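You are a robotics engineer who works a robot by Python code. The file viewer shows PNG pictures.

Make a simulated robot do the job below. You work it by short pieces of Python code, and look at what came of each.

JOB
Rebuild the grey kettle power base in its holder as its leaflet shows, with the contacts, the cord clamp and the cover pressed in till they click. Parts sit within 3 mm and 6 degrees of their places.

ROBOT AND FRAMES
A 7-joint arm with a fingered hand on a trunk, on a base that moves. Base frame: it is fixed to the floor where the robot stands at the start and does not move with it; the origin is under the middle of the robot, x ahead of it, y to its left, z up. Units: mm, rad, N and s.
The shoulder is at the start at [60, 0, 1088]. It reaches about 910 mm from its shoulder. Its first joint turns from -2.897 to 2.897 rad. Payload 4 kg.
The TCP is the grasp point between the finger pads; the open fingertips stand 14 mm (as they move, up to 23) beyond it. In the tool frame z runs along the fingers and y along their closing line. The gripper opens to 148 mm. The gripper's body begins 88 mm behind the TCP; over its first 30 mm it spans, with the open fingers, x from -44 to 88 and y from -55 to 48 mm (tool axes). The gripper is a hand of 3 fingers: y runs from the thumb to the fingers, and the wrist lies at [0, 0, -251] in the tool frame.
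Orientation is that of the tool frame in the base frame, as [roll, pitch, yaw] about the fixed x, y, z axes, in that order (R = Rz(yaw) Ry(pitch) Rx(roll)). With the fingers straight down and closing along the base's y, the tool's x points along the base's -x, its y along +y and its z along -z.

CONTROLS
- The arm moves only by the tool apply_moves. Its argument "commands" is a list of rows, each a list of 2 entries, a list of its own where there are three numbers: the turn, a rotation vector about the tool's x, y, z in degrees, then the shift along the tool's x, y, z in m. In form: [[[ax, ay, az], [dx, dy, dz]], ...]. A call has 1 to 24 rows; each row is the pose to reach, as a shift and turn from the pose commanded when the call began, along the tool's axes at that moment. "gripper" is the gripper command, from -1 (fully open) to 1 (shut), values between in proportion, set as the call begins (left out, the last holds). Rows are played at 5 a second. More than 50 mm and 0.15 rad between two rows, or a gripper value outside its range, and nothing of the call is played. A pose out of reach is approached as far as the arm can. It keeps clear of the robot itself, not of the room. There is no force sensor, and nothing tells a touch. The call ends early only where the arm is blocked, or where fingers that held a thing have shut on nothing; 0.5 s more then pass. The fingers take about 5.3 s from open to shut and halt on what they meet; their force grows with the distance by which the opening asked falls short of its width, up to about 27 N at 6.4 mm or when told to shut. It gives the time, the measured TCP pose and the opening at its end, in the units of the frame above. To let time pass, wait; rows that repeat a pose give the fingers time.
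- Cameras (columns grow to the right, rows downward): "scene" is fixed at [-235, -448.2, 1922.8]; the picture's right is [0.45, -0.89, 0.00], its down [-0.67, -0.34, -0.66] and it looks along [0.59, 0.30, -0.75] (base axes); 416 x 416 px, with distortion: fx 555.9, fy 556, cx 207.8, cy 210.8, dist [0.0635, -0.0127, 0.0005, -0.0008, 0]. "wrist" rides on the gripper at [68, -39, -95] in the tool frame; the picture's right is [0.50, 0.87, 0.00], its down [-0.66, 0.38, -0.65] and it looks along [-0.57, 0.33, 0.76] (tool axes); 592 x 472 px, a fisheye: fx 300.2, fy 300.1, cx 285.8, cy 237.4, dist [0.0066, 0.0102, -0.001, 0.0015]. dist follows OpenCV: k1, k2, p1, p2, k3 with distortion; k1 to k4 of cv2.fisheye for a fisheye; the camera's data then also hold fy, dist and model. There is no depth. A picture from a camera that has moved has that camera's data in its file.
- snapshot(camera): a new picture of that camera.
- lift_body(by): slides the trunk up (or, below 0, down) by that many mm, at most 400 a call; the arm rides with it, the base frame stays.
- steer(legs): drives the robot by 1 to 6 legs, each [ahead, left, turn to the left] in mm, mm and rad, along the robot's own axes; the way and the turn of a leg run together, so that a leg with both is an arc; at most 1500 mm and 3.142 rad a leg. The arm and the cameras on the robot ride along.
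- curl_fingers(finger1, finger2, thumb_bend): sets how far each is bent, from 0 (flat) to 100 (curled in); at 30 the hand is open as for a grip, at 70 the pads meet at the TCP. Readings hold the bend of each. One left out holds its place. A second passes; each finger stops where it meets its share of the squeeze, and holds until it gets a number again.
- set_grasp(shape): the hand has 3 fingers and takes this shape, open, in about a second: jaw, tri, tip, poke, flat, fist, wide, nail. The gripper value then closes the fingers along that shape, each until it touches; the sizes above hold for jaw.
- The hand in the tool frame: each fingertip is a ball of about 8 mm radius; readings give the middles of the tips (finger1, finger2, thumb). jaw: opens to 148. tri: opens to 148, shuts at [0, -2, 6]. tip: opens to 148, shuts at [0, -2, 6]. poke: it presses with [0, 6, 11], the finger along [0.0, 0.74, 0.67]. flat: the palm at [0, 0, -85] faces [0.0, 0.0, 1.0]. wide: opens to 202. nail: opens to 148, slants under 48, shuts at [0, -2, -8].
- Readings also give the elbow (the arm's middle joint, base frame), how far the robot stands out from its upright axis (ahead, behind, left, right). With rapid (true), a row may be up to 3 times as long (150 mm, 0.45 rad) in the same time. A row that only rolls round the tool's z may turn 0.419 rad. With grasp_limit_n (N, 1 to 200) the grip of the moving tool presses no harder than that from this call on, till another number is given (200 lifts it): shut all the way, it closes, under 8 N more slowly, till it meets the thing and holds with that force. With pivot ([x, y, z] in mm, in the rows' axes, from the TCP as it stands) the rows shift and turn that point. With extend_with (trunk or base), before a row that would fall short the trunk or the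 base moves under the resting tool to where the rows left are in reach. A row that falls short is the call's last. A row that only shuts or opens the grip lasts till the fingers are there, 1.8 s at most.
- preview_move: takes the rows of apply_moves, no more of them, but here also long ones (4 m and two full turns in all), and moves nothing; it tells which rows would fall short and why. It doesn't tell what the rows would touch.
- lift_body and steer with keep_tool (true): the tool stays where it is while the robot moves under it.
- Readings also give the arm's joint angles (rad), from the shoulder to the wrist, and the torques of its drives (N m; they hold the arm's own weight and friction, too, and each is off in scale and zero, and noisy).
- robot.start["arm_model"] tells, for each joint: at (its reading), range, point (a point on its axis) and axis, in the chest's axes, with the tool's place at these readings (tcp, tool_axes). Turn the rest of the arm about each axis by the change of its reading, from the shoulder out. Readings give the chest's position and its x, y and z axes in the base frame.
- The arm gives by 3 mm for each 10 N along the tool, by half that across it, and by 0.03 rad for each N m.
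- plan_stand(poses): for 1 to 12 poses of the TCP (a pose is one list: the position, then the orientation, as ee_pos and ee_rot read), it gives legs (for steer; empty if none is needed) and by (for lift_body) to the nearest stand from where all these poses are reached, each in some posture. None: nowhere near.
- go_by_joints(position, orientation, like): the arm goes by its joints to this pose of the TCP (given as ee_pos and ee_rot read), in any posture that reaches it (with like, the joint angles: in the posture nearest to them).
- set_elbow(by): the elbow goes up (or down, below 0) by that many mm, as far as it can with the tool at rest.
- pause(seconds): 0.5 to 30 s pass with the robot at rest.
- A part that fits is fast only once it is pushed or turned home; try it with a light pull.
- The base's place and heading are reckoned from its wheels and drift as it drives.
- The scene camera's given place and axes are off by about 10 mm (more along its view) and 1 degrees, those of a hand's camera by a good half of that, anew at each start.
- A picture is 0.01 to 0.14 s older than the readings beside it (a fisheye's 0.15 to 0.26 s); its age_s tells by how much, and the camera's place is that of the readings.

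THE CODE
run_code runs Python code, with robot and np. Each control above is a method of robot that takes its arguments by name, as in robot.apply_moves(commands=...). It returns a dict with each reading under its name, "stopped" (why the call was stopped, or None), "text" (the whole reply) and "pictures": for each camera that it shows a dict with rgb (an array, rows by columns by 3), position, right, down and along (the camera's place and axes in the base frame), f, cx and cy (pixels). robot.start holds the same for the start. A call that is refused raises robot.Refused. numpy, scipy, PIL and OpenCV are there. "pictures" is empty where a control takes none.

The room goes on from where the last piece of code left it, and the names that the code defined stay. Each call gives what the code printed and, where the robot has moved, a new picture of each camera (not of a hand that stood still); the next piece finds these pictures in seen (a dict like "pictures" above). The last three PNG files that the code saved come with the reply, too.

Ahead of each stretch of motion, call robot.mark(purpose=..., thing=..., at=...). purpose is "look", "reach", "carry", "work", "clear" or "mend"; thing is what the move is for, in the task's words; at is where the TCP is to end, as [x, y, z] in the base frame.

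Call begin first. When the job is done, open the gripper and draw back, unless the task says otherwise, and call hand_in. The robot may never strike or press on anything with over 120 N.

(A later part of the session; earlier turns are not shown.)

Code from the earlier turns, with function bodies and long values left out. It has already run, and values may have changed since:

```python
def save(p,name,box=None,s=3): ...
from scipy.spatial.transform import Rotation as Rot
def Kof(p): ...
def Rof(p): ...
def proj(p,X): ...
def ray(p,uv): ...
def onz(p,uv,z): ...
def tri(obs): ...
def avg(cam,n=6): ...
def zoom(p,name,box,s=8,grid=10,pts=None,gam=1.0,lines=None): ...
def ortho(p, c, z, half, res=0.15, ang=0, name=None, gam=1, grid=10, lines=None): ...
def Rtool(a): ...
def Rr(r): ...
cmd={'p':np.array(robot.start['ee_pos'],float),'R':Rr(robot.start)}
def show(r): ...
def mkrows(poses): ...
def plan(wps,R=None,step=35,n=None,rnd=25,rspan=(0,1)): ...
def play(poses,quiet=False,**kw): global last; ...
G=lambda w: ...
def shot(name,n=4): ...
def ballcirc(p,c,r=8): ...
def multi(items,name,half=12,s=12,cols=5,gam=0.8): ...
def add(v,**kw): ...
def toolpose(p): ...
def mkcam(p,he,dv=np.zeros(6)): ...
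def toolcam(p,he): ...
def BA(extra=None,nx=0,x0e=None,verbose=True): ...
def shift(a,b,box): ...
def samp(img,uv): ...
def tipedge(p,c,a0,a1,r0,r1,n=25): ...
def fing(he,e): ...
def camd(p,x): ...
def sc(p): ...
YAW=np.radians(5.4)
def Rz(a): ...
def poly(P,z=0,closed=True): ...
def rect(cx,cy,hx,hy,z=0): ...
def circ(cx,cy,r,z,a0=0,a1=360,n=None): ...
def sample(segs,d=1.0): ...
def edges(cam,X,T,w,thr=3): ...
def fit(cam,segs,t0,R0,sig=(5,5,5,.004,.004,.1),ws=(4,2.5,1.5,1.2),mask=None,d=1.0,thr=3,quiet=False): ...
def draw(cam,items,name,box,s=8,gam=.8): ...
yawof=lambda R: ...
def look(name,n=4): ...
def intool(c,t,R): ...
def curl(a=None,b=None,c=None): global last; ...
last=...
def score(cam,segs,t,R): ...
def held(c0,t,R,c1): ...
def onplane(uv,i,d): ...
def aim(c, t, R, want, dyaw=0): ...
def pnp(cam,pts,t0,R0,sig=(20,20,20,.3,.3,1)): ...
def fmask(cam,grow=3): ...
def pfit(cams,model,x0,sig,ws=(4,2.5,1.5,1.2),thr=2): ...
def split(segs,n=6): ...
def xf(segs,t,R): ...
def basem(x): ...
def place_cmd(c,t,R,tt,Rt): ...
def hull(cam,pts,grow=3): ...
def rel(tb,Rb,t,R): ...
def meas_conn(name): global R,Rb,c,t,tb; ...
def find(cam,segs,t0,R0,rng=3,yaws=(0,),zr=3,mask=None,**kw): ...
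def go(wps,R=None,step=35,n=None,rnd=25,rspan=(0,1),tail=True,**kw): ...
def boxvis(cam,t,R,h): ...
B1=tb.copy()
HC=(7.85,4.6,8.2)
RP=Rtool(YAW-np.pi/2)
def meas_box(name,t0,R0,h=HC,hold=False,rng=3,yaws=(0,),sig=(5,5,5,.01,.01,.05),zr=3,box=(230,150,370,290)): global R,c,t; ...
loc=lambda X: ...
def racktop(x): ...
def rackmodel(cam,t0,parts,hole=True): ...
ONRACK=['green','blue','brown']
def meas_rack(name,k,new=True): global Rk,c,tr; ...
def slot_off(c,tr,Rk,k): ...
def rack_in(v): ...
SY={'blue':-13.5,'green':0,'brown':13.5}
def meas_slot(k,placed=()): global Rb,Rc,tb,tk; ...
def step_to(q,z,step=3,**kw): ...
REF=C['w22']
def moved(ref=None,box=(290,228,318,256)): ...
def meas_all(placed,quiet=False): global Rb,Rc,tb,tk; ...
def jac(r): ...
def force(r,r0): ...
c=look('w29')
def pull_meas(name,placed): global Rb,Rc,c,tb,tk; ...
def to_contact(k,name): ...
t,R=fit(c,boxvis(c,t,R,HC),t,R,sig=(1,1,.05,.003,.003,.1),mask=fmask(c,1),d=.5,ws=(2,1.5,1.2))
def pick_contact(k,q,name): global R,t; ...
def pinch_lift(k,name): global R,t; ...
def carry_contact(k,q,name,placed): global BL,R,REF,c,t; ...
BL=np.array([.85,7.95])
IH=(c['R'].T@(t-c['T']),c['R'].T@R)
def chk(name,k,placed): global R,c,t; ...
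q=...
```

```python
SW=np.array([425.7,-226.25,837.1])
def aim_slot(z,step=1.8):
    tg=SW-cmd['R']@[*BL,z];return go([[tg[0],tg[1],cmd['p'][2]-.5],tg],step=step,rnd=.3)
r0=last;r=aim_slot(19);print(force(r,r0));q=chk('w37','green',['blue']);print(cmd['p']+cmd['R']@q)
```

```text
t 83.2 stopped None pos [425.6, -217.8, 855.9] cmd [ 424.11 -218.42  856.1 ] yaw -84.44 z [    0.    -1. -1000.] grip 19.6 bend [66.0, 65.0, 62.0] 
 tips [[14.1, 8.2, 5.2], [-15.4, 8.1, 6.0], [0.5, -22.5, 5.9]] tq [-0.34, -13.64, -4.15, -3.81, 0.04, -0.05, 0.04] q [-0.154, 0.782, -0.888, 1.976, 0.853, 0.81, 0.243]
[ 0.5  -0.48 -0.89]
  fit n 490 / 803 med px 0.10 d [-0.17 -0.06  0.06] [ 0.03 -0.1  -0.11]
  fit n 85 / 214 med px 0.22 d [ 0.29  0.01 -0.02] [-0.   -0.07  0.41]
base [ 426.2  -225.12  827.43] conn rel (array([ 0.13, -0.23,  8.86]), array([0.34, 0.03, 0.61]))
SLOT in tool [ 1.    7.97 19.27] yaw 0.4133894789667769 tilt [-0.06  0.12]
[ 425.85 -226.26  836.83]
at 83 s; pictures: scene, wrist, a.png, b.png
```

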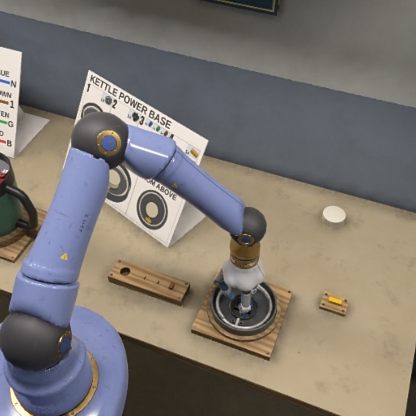

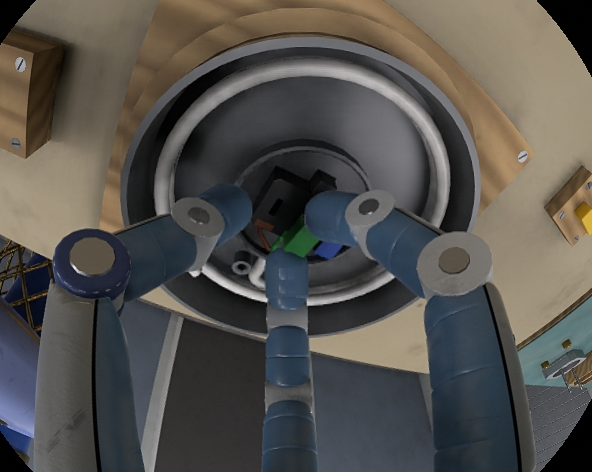

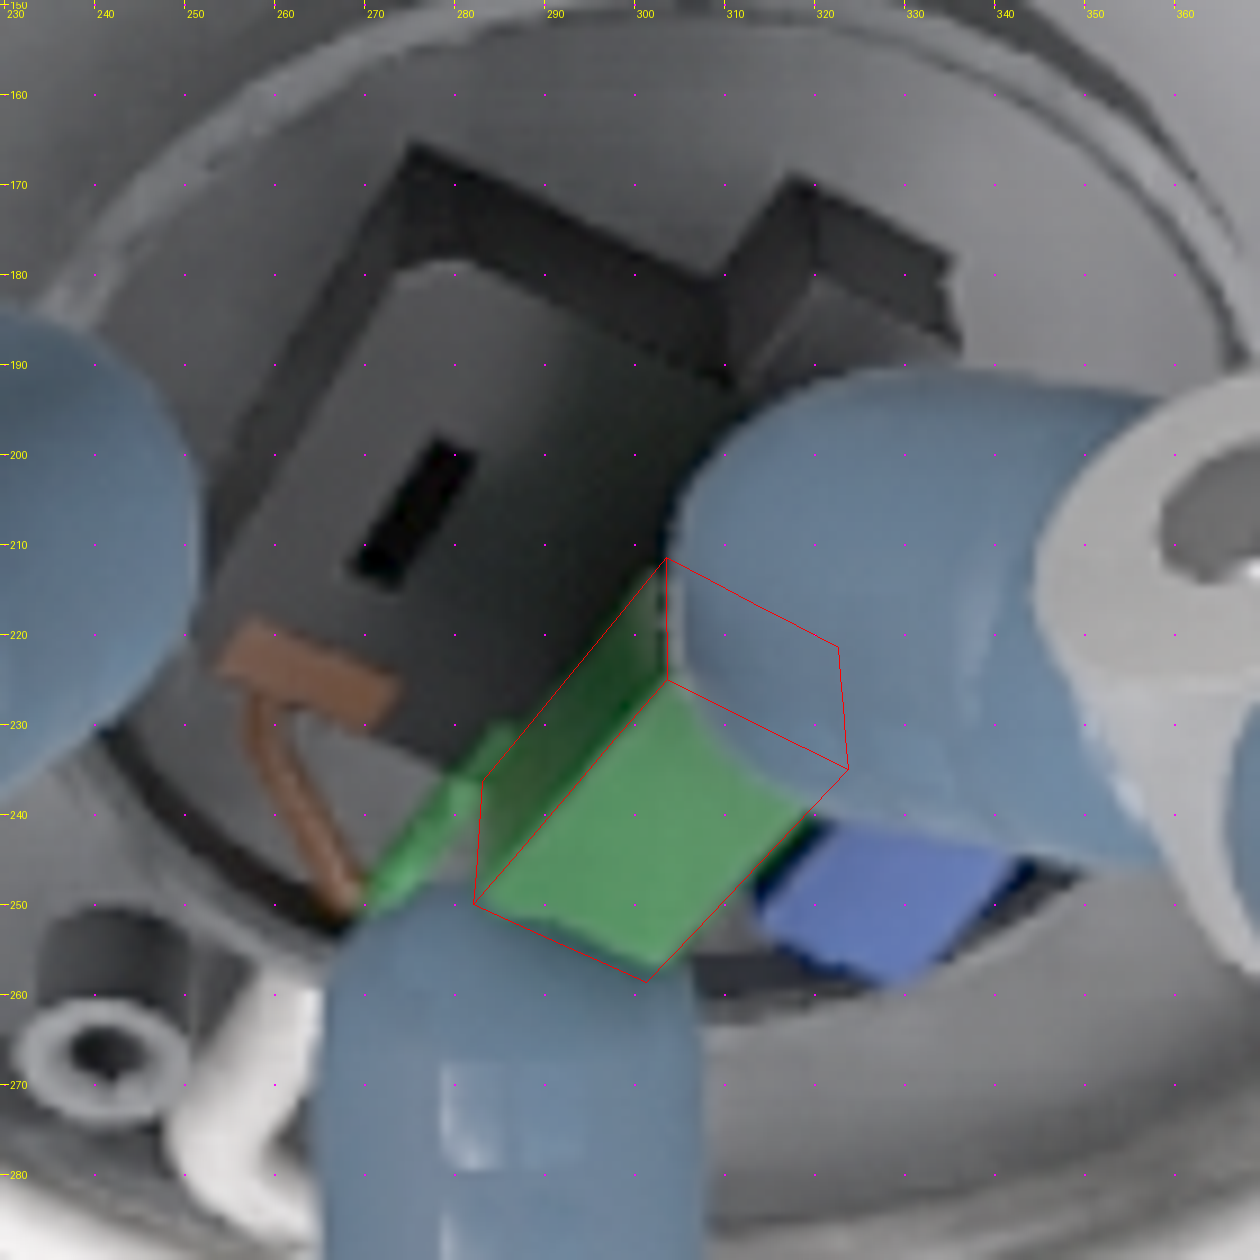

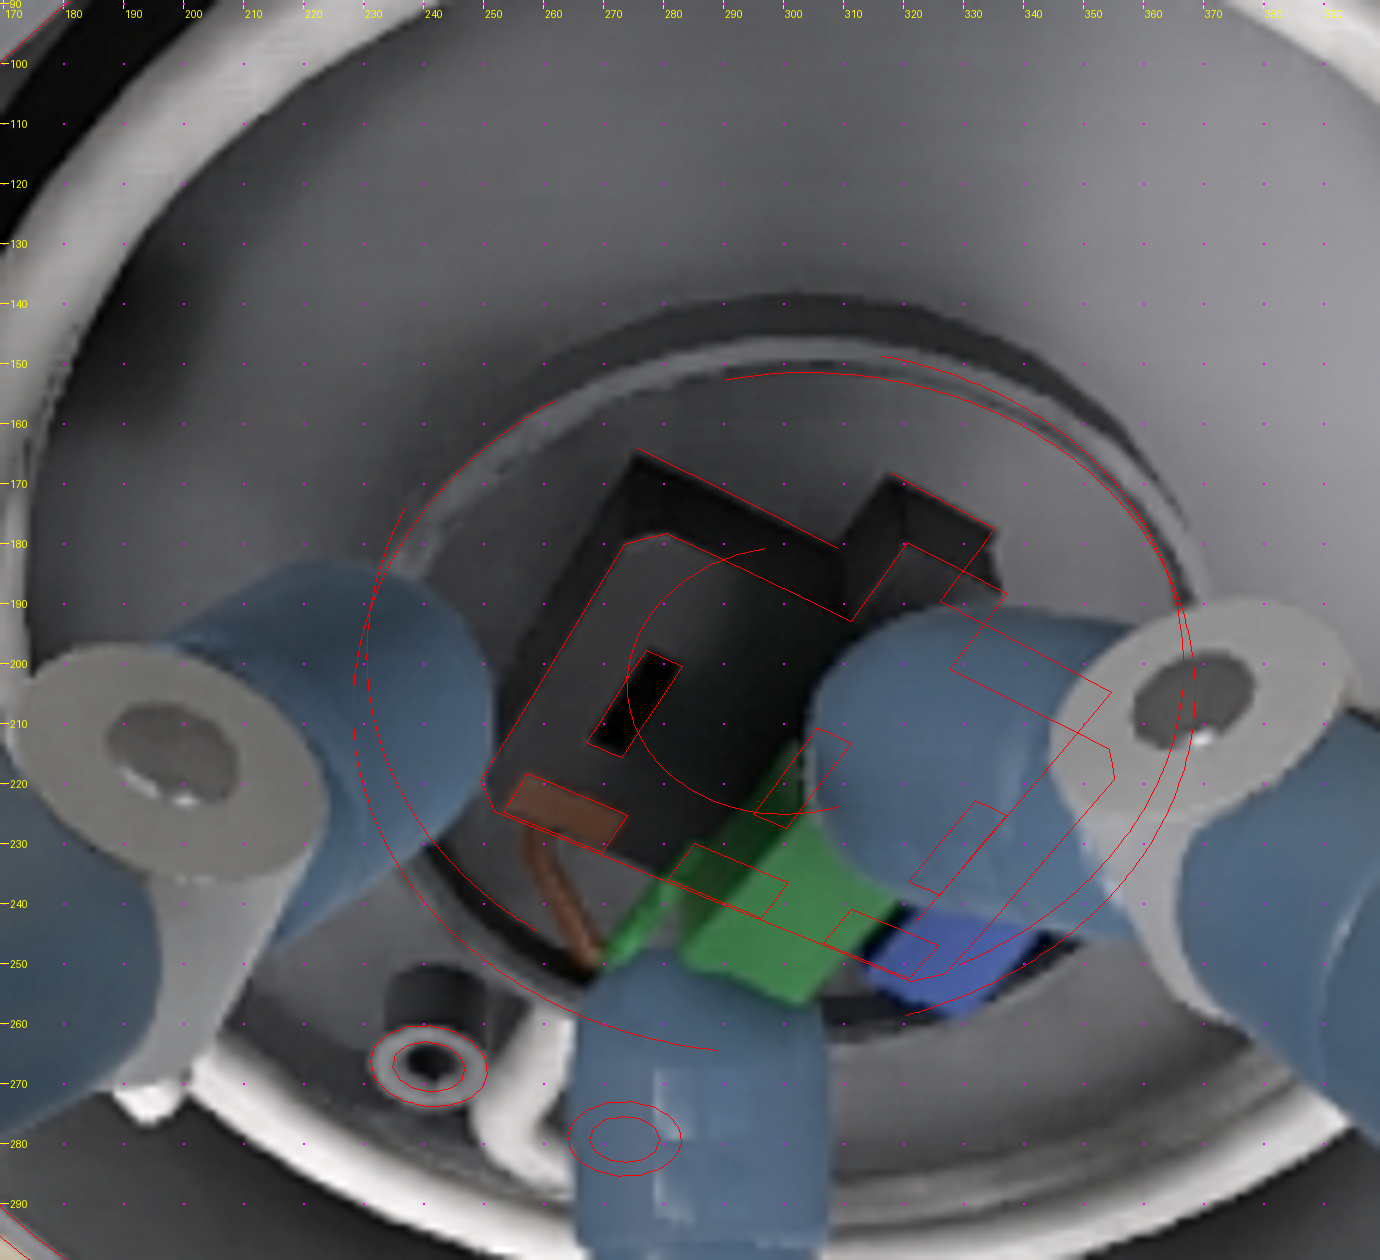

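```python
BL=np.array([.5,7.8])
robot.mark(purpose='work',thing='green contact',at=(SW-cmd['R']@[*BL,14]).tolist())
r0=last;r=aim_slot(13.7,2.2);print(force(r,r0));q=chk('w38','green',['blue']);print(cmd['p']+cmd['R']@q)
if q[2]<15.2:
    curl(62.5,62.5)
    p0=cmd['p'].copy();tg=SW-cmd['R']@[0,3.7,8.7+18]
    go([p0+[0,0,10],tg],step=6,rnd=2)
    c=look('w39');o=meas_all(['blue','green'])
```

```text
t 84.5 stopped None pos [424.8, -217.9, 851.0] cmd [ 424.47 -218.53  850.8 ] yaw -84.44 z [    2.    -2. -1000.] grip 19.6 bend [66.0, 65.0, 62.0] 
 tips [[14.1, 8.2, 5.2], [-15.4, 8.1, 6.0], [0.5, -22.5, 5.9]] tq [-0.34, -14.04, -4.04, -3.64, 0.02, -0.03, 0.04] q [-0.145, 0.791, -0.878, 1.976, 0.864, 0.801, 0.236]
[ 0.44 -0.56 -1.09]
  fit n 482 / 803 med px 0.10 d [-0.21 -0.01  0.27] [-0.02 -0.12 -0.08]
  fit n 72 / 214 med px 0.23 d [ 0.34  0.71 -0.02] [-0.01 -0.08 -0.34]
base [ 425.66 -225.57  827.64] conn rel (array([0.18, 0.47, 8.87]), array([ 0.32,  0.03, -0.14]))
SLOT in tool [ 0.54  7.42 13.78] yaw -0.3850095962883211 tilt [-0.03  0.14]
[ 425.71 -225.86  837.02]
t 85.7 stopped None pos [424.8, -217.8, 850.8] cmd [ 424.47 -218.53  850.8 ] yaw -84.44 z [    0.    -1. -1000.] grip 24.2 bend [63.0, 62.0, 62.0] 
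 tips [[19.1, 10.7, 6.7], [-20.2, 10.8, 5.8], [0.5, -22.5, 5.9]] tq [-0.27, -13.96, -4.28, -3.76, 0.01, -0.02, 0.05] q [-0.145, 0.791, -0.876, 1.976, 0.864, 0.799, 0.236]
t 87.0 stopped None pos [426.4, -222.6, 863.0] cmd [ 425.35 -222.57  863.8 ] yaw -84.44 z [    0.    -3. -1000.] grip 25.0 bend [62.0, 62.0, 62.0] 
 tips [[19.2, 11.6, 6.1], [-20.2, 10.8, 5.8], [0.5, -22.5, 5.9]] tq [-0.04, -13.42, -4.34, -3.95, 0.03, -0.02, 0.05] q [-0.161, 0.782, -0.916, 1.958, 0.846, 0.84, 0.243]
  fit n 520 / 803 med px 0.10 d [ 0.01  0.04 -0.27] [-0.02 -0.05 -0.12]
  fit n 72 / 214 med px 0.20 d [ 0.17  0.45 -0.02] [-0.   -0.02  0.38]
base in tool [-0.02  3.76 35.25] conn rel (array([0.17, 0.45, 8.85]), array([-0.  , -0.02,  0.38]))
blue rel conn (array([ -0.02, -13.7 ,   8.5 ]), array([ 0.39, -0.19, -0.53])) in tool [ 0.15 17.05 17.93]
green rel conn (array([-0.13, -0.25,  9.42]), array([ 0.77, -0.85, -1.39])) in tool [ 0.    3.6  16.98]
at 87 s; pictures: scene, wrist, b.png, a.png
```

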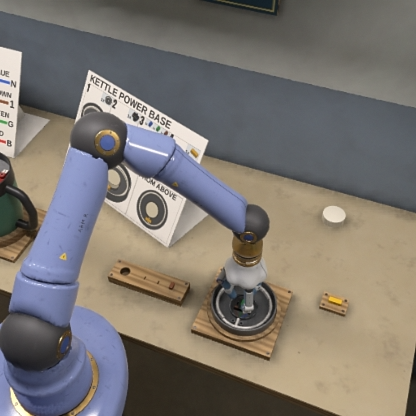

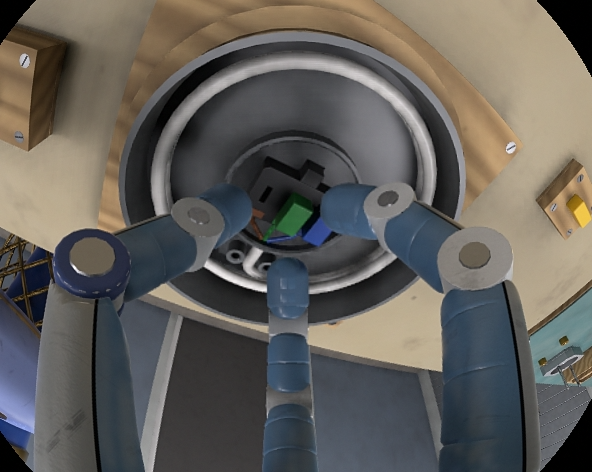

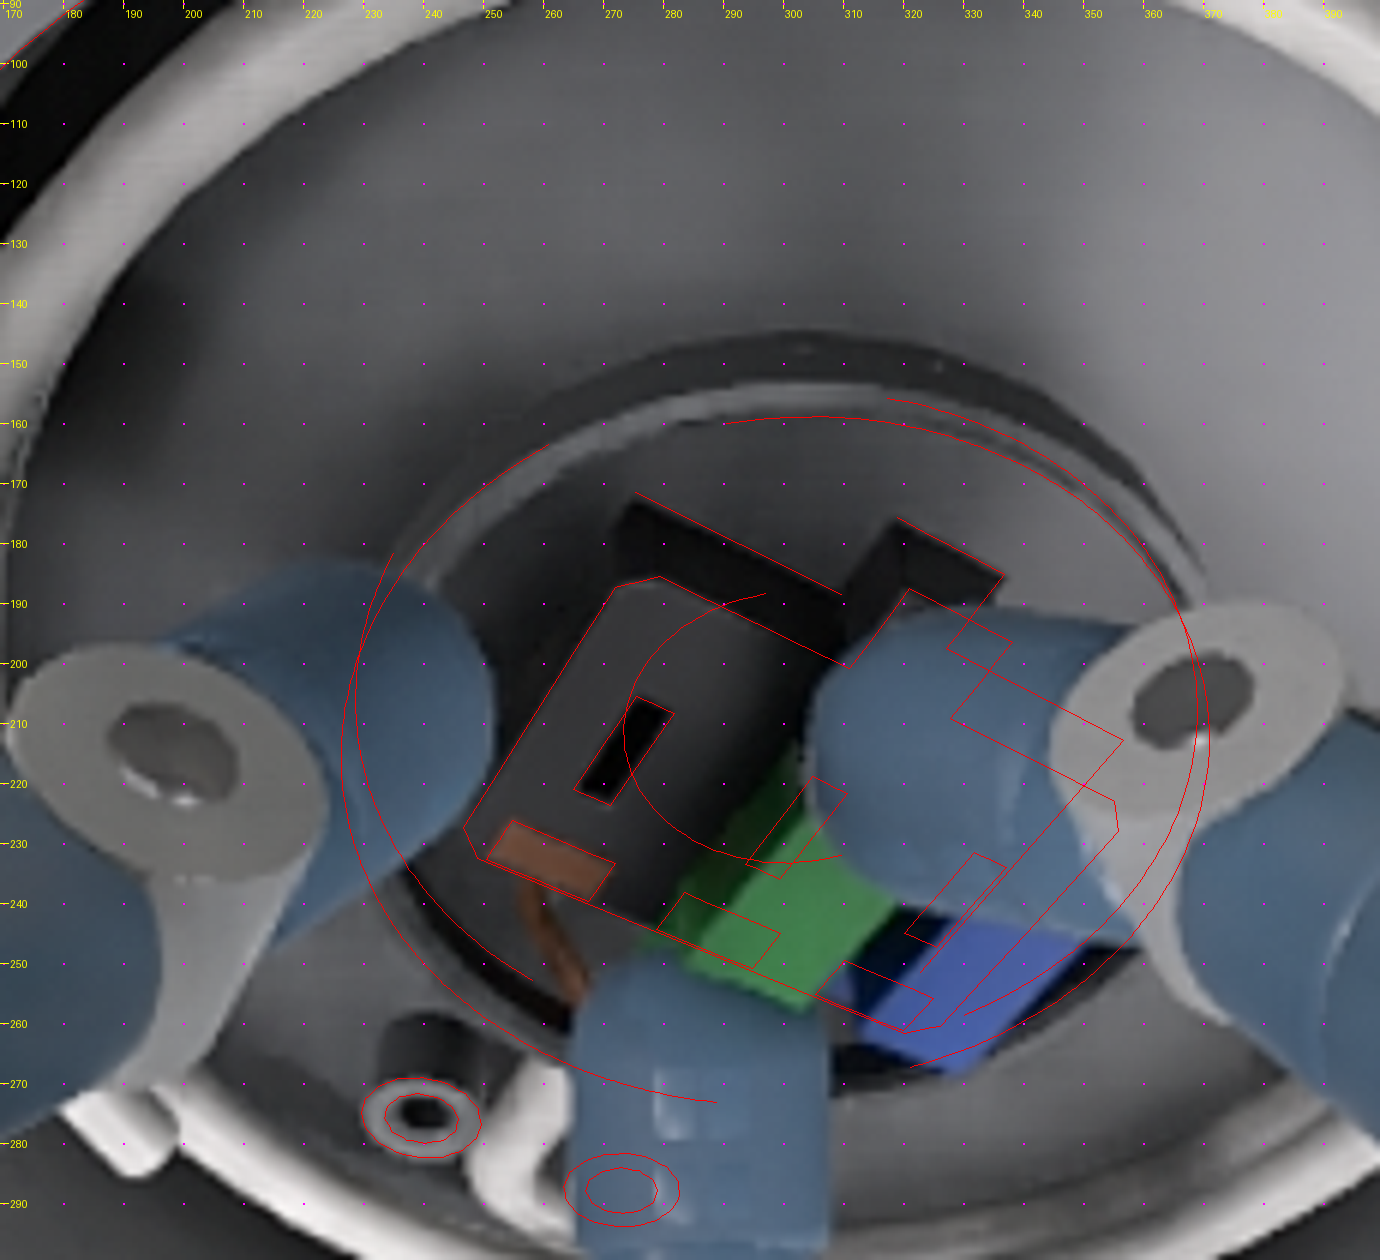

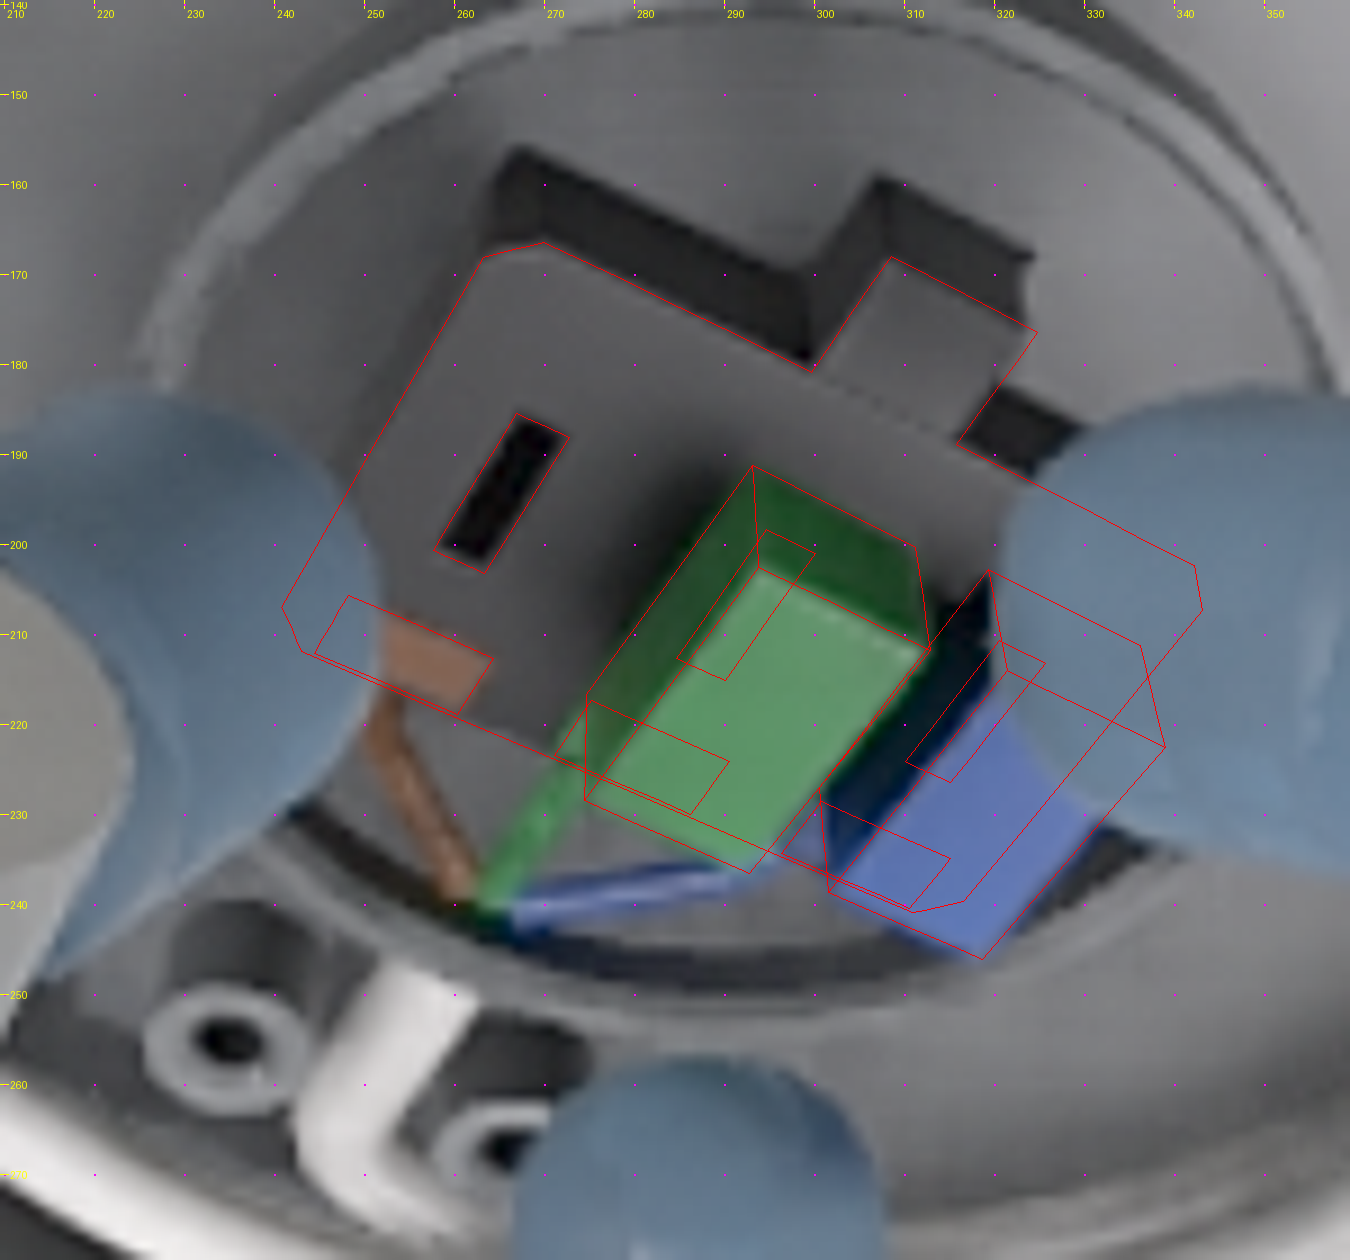

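```python
def press_contact(k,o,name,placed,depth=11):
    global c
    p0=cmd['p'].copy();pc=p0+cmd['R']@[o[k][0],o[k][1]-3.7,o[k][2]-14.7]
    robot.mark(purpose='work',thing=k+' contact',at=pc.tolist())
    r0=go([p0],n=1,tail=False,gripper=1)
    r=go([pc,pc-[0,0,depth]],step=3.5,rnd=1);print('force',force(r,r0))
    robot.mark(purpose='clear',thing=k+' contact',at=(pc+[0,0,12]).tolist())
    go([pc+[0,0,2]],step=7,tail=False)
    go([pc+[0,0,12]],n=3,gripper=G(30))
    c=look(name);return meas_all(placed)
o=press_contact('green',o,'w40',['blue','green'])
```

```text
t 88.5 stopped None pos [426.3, -222.4, 862.9] cmd [ 425.35 -222.57  863.8 ] yaw -84.44 z [    0.    -1. -1000.] grip 0.0 bend [70.0, 70.0, 70.0] 
 tips [[7.4, 2.8, 5.9], [-7.2, 2.7, 7.5], [0.1, -8.3, 6.5]] tq [-0.27, -13.87, -4.36, -3.89, 0.03, -0.03, 0.05] q [-0.161, 0.782, -0.916, 1.96, 0.846, 0.84, 0.243]
t 90.4 stopped None pos [426.9, -223.7, 857.2] cmd [ 425.35 -222.46  850.52] yaw -84.67 z [    6.    -8. -1000.] grip 0.0 bend [70.0, 71.0, 70.0] 
 tips [[6.8, 2.4, 5.9], [-6.1, 1.1, 5.8], [-0.1, -8.9, 6.3]] tq [-0.5, -6.79, 0.31, 0.78, -0.02, 0.3, 0.02] q [-0.15, 0.791, -0.902, 1.962, 0.862, 0.822, 0.234]
force [ 1.15 -1.45 21.16]
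t 91.3 stopped None pos [425.9, -222.6, 863.3] cmd [ 425.35 -222.46  863.52] yaw -84.44 z [    2.    -2. -1000.] grip 0.0 bend [70.0, 70.0, 69.0] 
 tips [[7.4, 2.9, 6.3], [-5.8, 2.3, 6.0], [-0.1, -8.9, 6.3]] tq [-0.01, -13.22, -4.28, -4.19, 0.0, 0.03, 0.07] q [-0.157, 0.778, -0.911, 1.962, 0.845, 0.834, 0.244]
t 92.6 stopped None pos [425.8, -223.0, 873.7] cmd [ 425.35 -222.46  873.52] yaw -84.44 z [    2.    -0. -1000.] grip 32.7 bend [62.0, 61.0, 61.0] 
 tips [[19.6, 10.8, 6.3], [-20.9, 12.3, 6.7], [-0.1, -23.6, 5.6]] tq [-0.12, -13.38, -4.26, -4.03, 0.04, -0.07, 0.03] q [-0.169, 0.761, -0.93, 1.958, 0.822, 0.853, 0.26]
  fit n 536 / 803 med px 0.10 d [0.06 0.12 0.03] [ 0.06 -0.06  0.17]
  fit n 84 / 214 med px 0.19 d [ 0.14  0.41 -0.01] [-0.01 -0.02  0.02]
base in tool [-0.    3.03 45.46] conn rel (array([0.14, 0.41, 8.86]), array([-0.01, -0.02,  0.02]))
blue rel conn (array([ -0.13, -13.7 ,   8.35]), array([ 0.26, -0.38,  0.21])) in tool [ 0.01 16.36 28.29]
green rel conn (array([-0.26, -0.19,  8.2 ]), array([ 0.83, -0.52, -2.53])) in tool [-0.13  2.84 28.41]
at 93 s; pictures: scene, wrist, a.png
```

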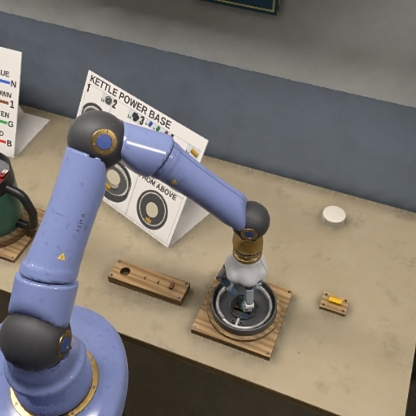

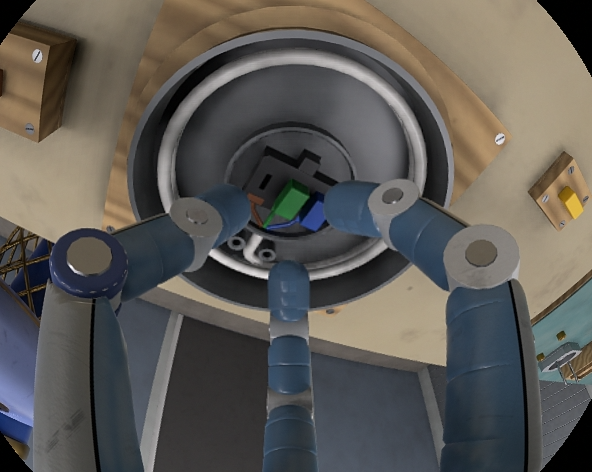

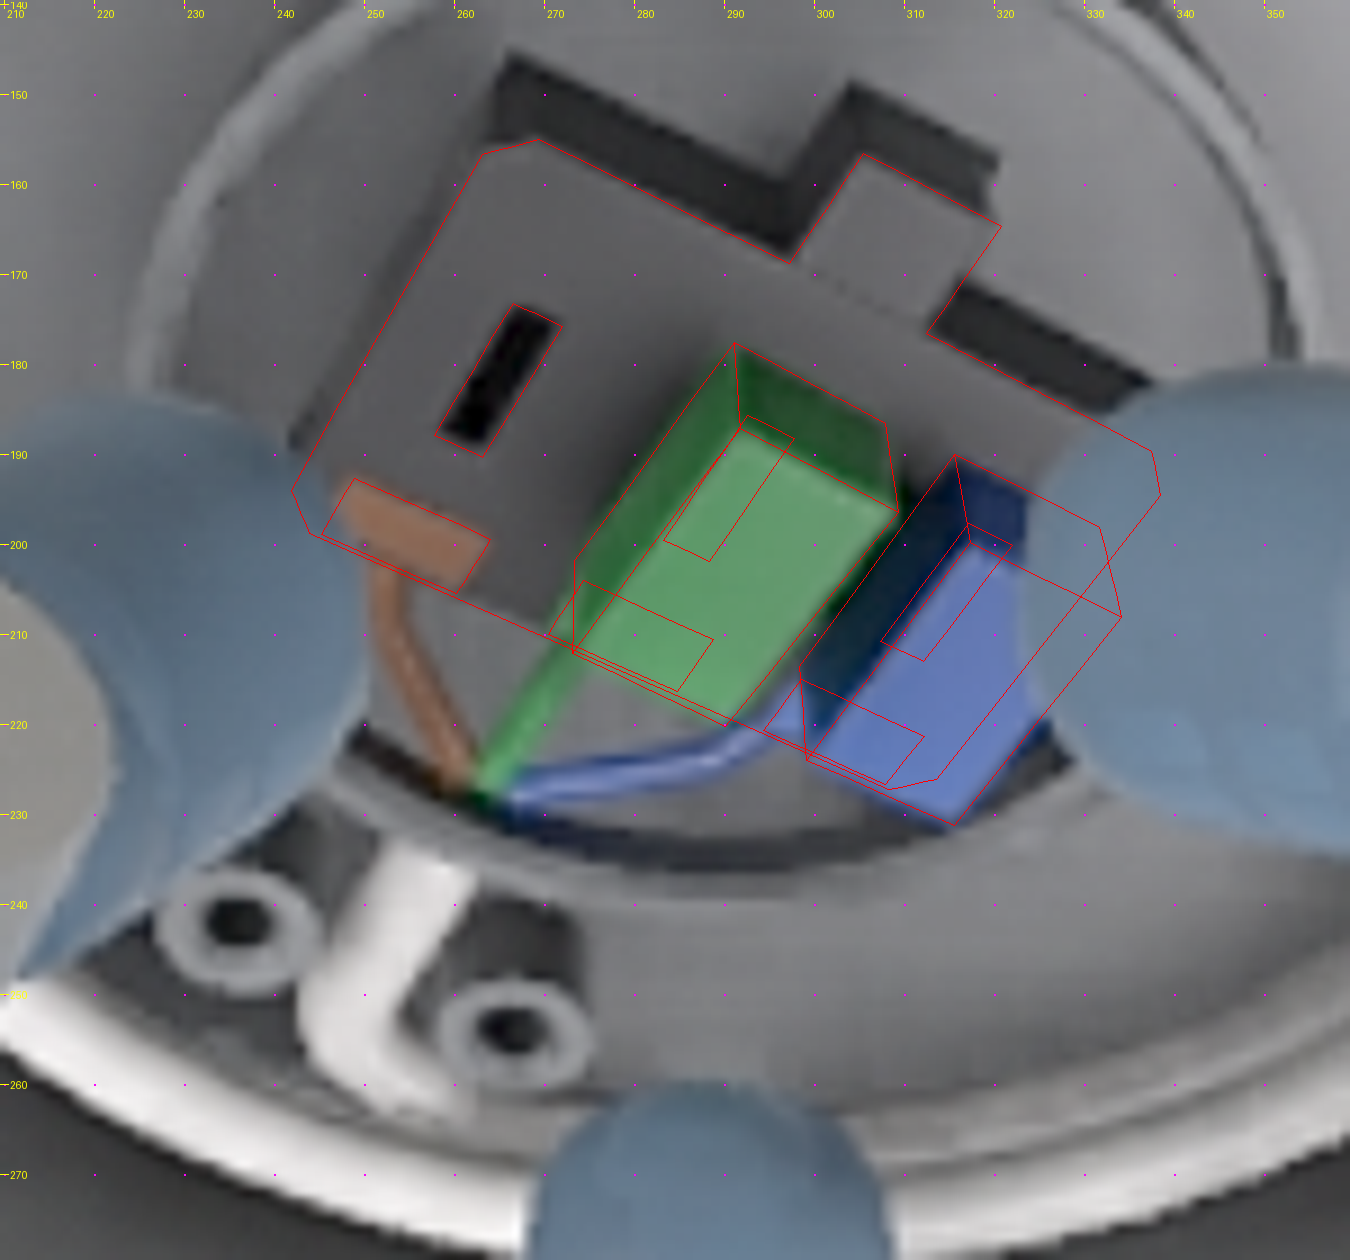

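```python
q=to_contact('brown','w41')
d=q-[.3,8.5,5.3]
go([cmd['p']+cmd['R']@(d*[1,1,.4]),cmd['p']+cmd['R']@d],step=4.5,rnd=2)
q=meas_rack('w42a','brown')
if abs(q[0]-.3)<.9 and abs(q[1]-8.5)<.9 and 4.85<q[2]<5.8: q=pinch_lift('brown','w42')
```

```text
t 95.5 stopped None pos [396.5, -44.0, 850.1] cmd [396.18 -45.47 850.44] yaw -84.44 z [    0.    -1. -1000.] grip 31.0 bend [62.0, 62.0, 61.0] 
 tips [[19.6, 10.8, 6.3], [-19.5, 12.3, 6.0], [0.3, -23.0, 6.7]] tq [0.01, -11.13, -3.1, -2.99, 0.1, -0.12, 0.01] q [-0.665, 0.641, -0.922, 2.288, 0.915, 0.642, 0.522]
  fit n 529 / 671 med px 0.10 d [0.08 0.15 0.22] [-0.   -0.28  0.17]
rack [392.35   8.11 826.83] brown home in tool [ 1.18  8.64 15.13] yaw -0.006528526696953918
t 96.6 stopped None pos [398.3, -44.9, 839.4] cmd [397.07 -45.53 840.61] yaw -84.44 z [    0.    -3. -1000.] grip 31.0 bend [62.0, 62.0, 61.0] 
 tips [[19.6, 10.8, 6.3], [-19.5, 12.3, 6.0], [0.3, -23.0, 6.7]] tq [-0.27, -11.93, -3.45, -2.86, 0.03, -0.09, 0.05] q [-0.635, 0.661, -0.885, 2.285, 0.948, 0.623, 0.496]
  fit n 443 / 671 med px 0.10 d [ 0.17 -0.04  0.4 ] [-0.03 -0.2   0.11]
rack [392.45   6.93 826.41] brown home in tool [-0.32  8.51  4.67] yaw -0.03611682156511442
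at 97 s; pictures: scene, wrist
```

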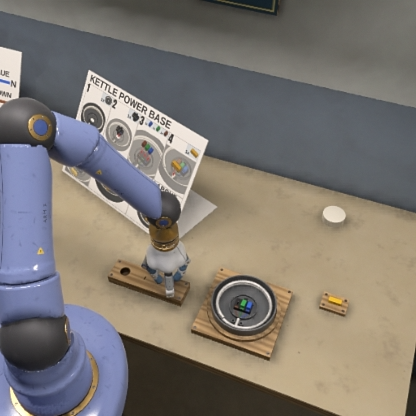

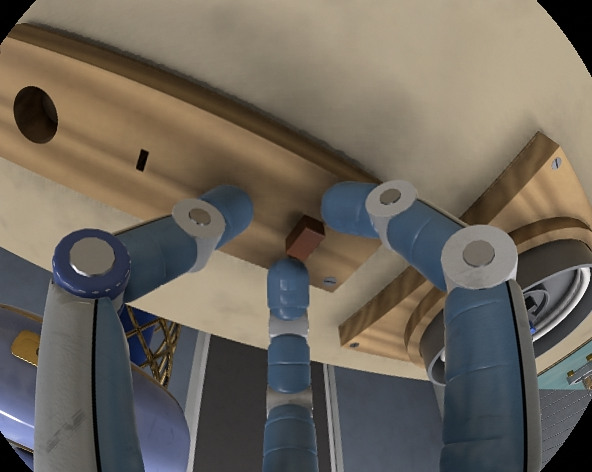

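```python
go([cmd['p']+cmd['R']@[-.35,0,-.4]],n=1,tail=False)
q=pinch_lift('brown','w42')
```

```text
t 97.1 stopped None pos [397.3, -45.5, 839.6] cmd [396.72 -45.56 841.01] yaw -84.44 z [    2.    -2. -1000.] grip 31.0 bend [62.0, 62.0, 61.0] 
 tips [[19.6, 10.8, 6.3], [-19.5, 12.3, 6.0], [0.3, -23.0, 6.7]] tq [-0.34, -11.55, -3.35, -2.93, 0.0, -0.05, 0.02] q [-0.635, 0.658, -0.888, 2.288, 0.946, 0.623, 0.496]
t 98.4 stopped None pos [397.3, -45.5, 839.6] cmd [396.72 -45.56 841.01] yaw -84.44 z [    0.    -3. -1000.] grip 19.9 bend [65.0, 65.0, 62.0] 
 tips [[15.1, 8.1, 6.3], [-14.6, 9.6, 5.8], [0.3, -23.0, 6.7]] tq [-0.41, -11.48, -3.35, -3.12, -0.01, -0.04, 0.05] q [-0.635, 0.658, -0.888, 2.288, 0.946, 0.623, 0.496]
t 99.7 stopped None pos [398.1, -44.7, 845.6] cmd [396.72 -45.56 847.01] yaw -84.44 z [    2.    -0. -1000.] grip 20.3 bend [65.0, 66.0, 62.0] 
 tips [[14.6, 9.1, 7.1], [-14.2, 6.9, 5.2], [0.3, -23.0, 6.7]] tq [-0.29, -10.85, -3.33, -3.2, 0.02, -0.02, 0.04] q [-0.649, 0.648, -0.904, 2.286, 0.927, 0.634, 0.511]
  fit n 427 / 671 med px 0.10 d [0.05 0.02 0.08] [-0.09 -0.13  0.15]
rack [392.83   6.98 826.69] brown home in tool [ 0.42  8.12 10.86] yaw 0.05595616195834818
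  fit n 107 / 171 med px 0.10 d [-0.87  0.48  0.69] [-1.6  -2.46 -3.85]
part in tool [1.69 7.28 6.12] [-1.6  -2.46 -3.85]
at 100 s; pictures: scene, wrist, a.png
```

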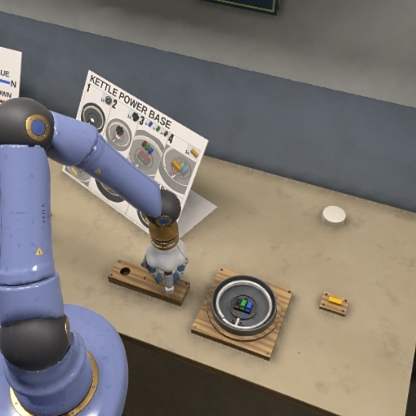

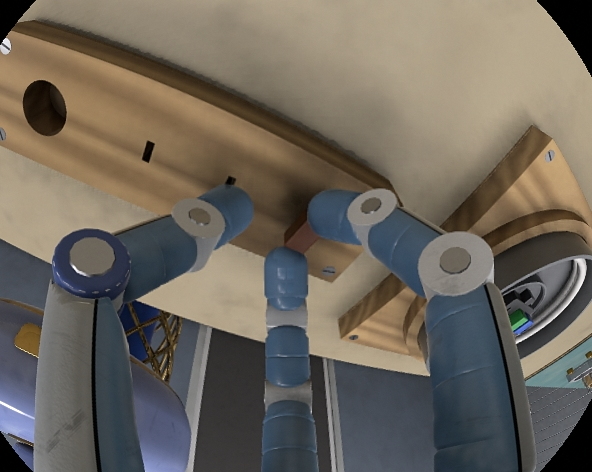

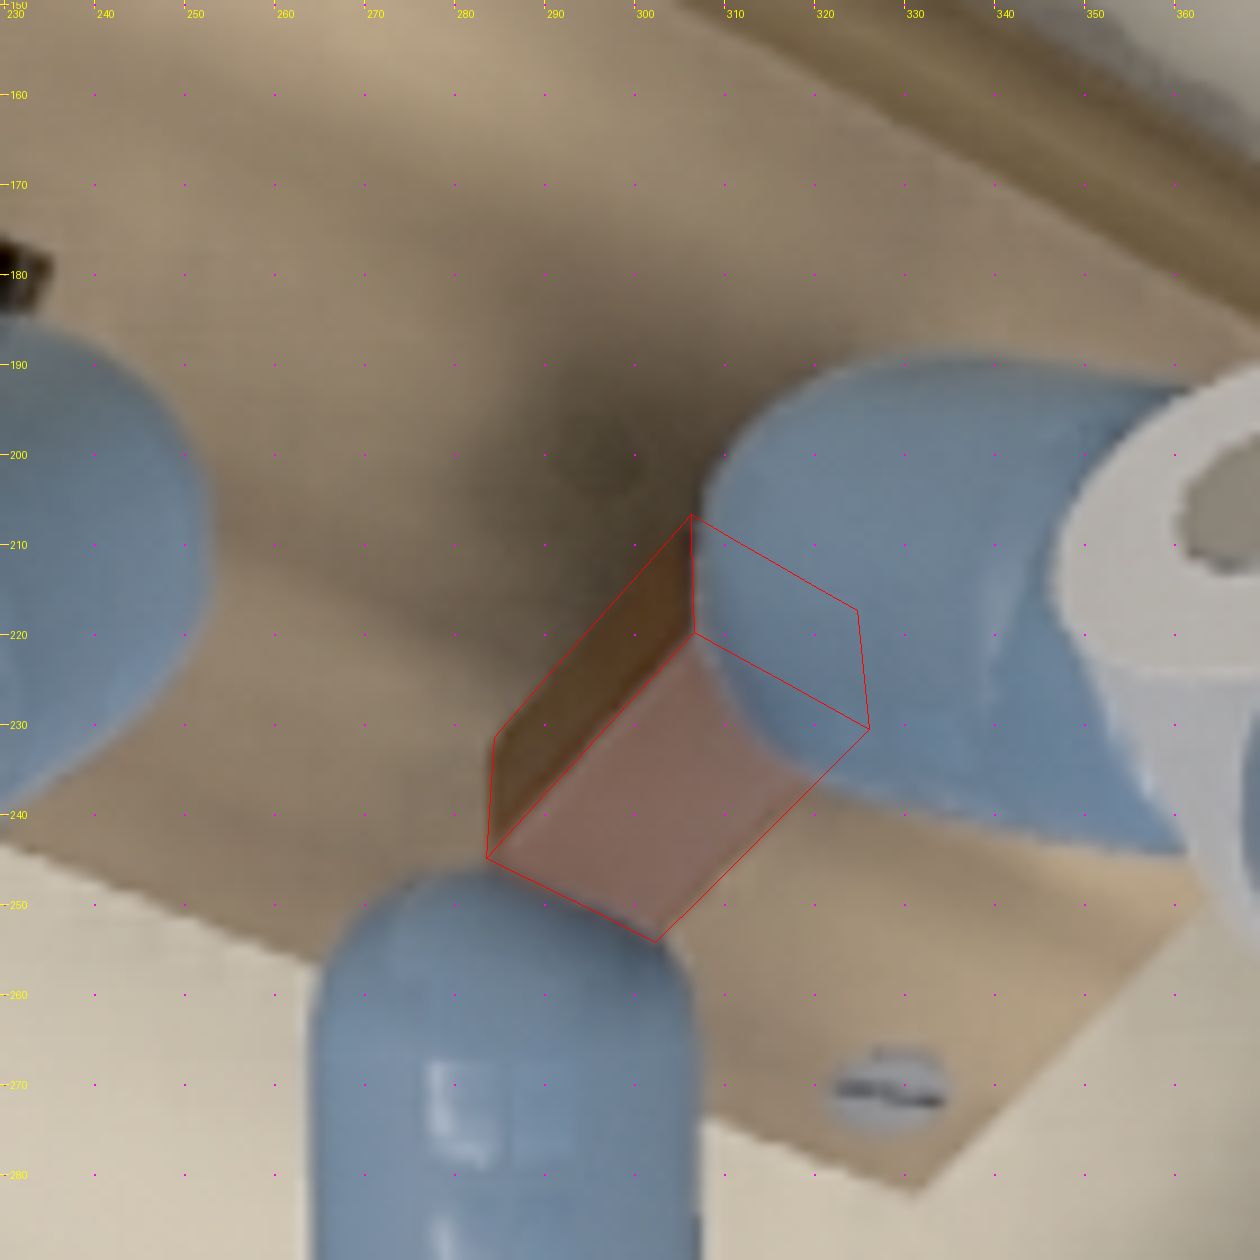

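```python
q=carry_contact('brown',q,'w43',['blue','green'])
```

```text
t 100.5 stopped None pos [396.1, -45.7, 852.1] cmd [396.72 -45.56 853.01] yaw -84.44 z [    2.    -0. -1000.] grip 20.2 bend [65.0, 66.0, 62.0] 
 tips [[14.6, 9.1, 7.1], [-14.2, 6.9, 5.2], [0.3, -23.0, 6.7]] tq [-0.71, -10.5, -3.01, -3.34, 0.07, -0.07, 0.08] q [-0.667, 0.634, -0.927, 2.29, 0.904, 0.644, 0.529]
t 103.3 stopped None pos [423.7, -205.3, 864.9] cmd [ 423.2  -205.22  865.64] yaw -84.44 z [    0.    -1. -1000.] grip 20.2 bend [65.0, 66.0, 62.0] 
 tips [[14.6, 9.1, 7.1], [-14.2, 6.9, 5.2], [0.3, -23.0, 6.7]] tq [-0.36, -13.62, -4.2, -3.85, 0.03, -0.11, 0.04] q [-0.209, 0.759, -0.922, 2.002, 0.845, 0.819, 0.265]
  fit n 101 / 171 med px 0.20 d [ 0.08  0.04 -0.18] [ 1.77  2.09 -0.23]
part in tool [1.78 7.25 6.29] [ 0.17 -0.46 -3.88] tip [ 1.92  7.19 22.29] BL [0.52 8.17]
  fit n 492 / 803 med px 0.10 d [0.13 0.24 0.09] [ 0.06 -0.1  -0.18]
  fit n 54 / 214 med px 0.20 d [ 0.31  0.62 -0.  ] [-0.01  0.    0.21]
base [ 425.97 -225.28  826.86] conn rel (array([0.15, 0.39, 8.88]), array([0.33, 0.1 , 0.42]))
SLOT in tool [ 0.83  7.21 28.78] yaw 0.10478652457987536 tilt [-0.12  0.12]
at 103 s; pictures: scene, wrist, a.png, b.png
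```

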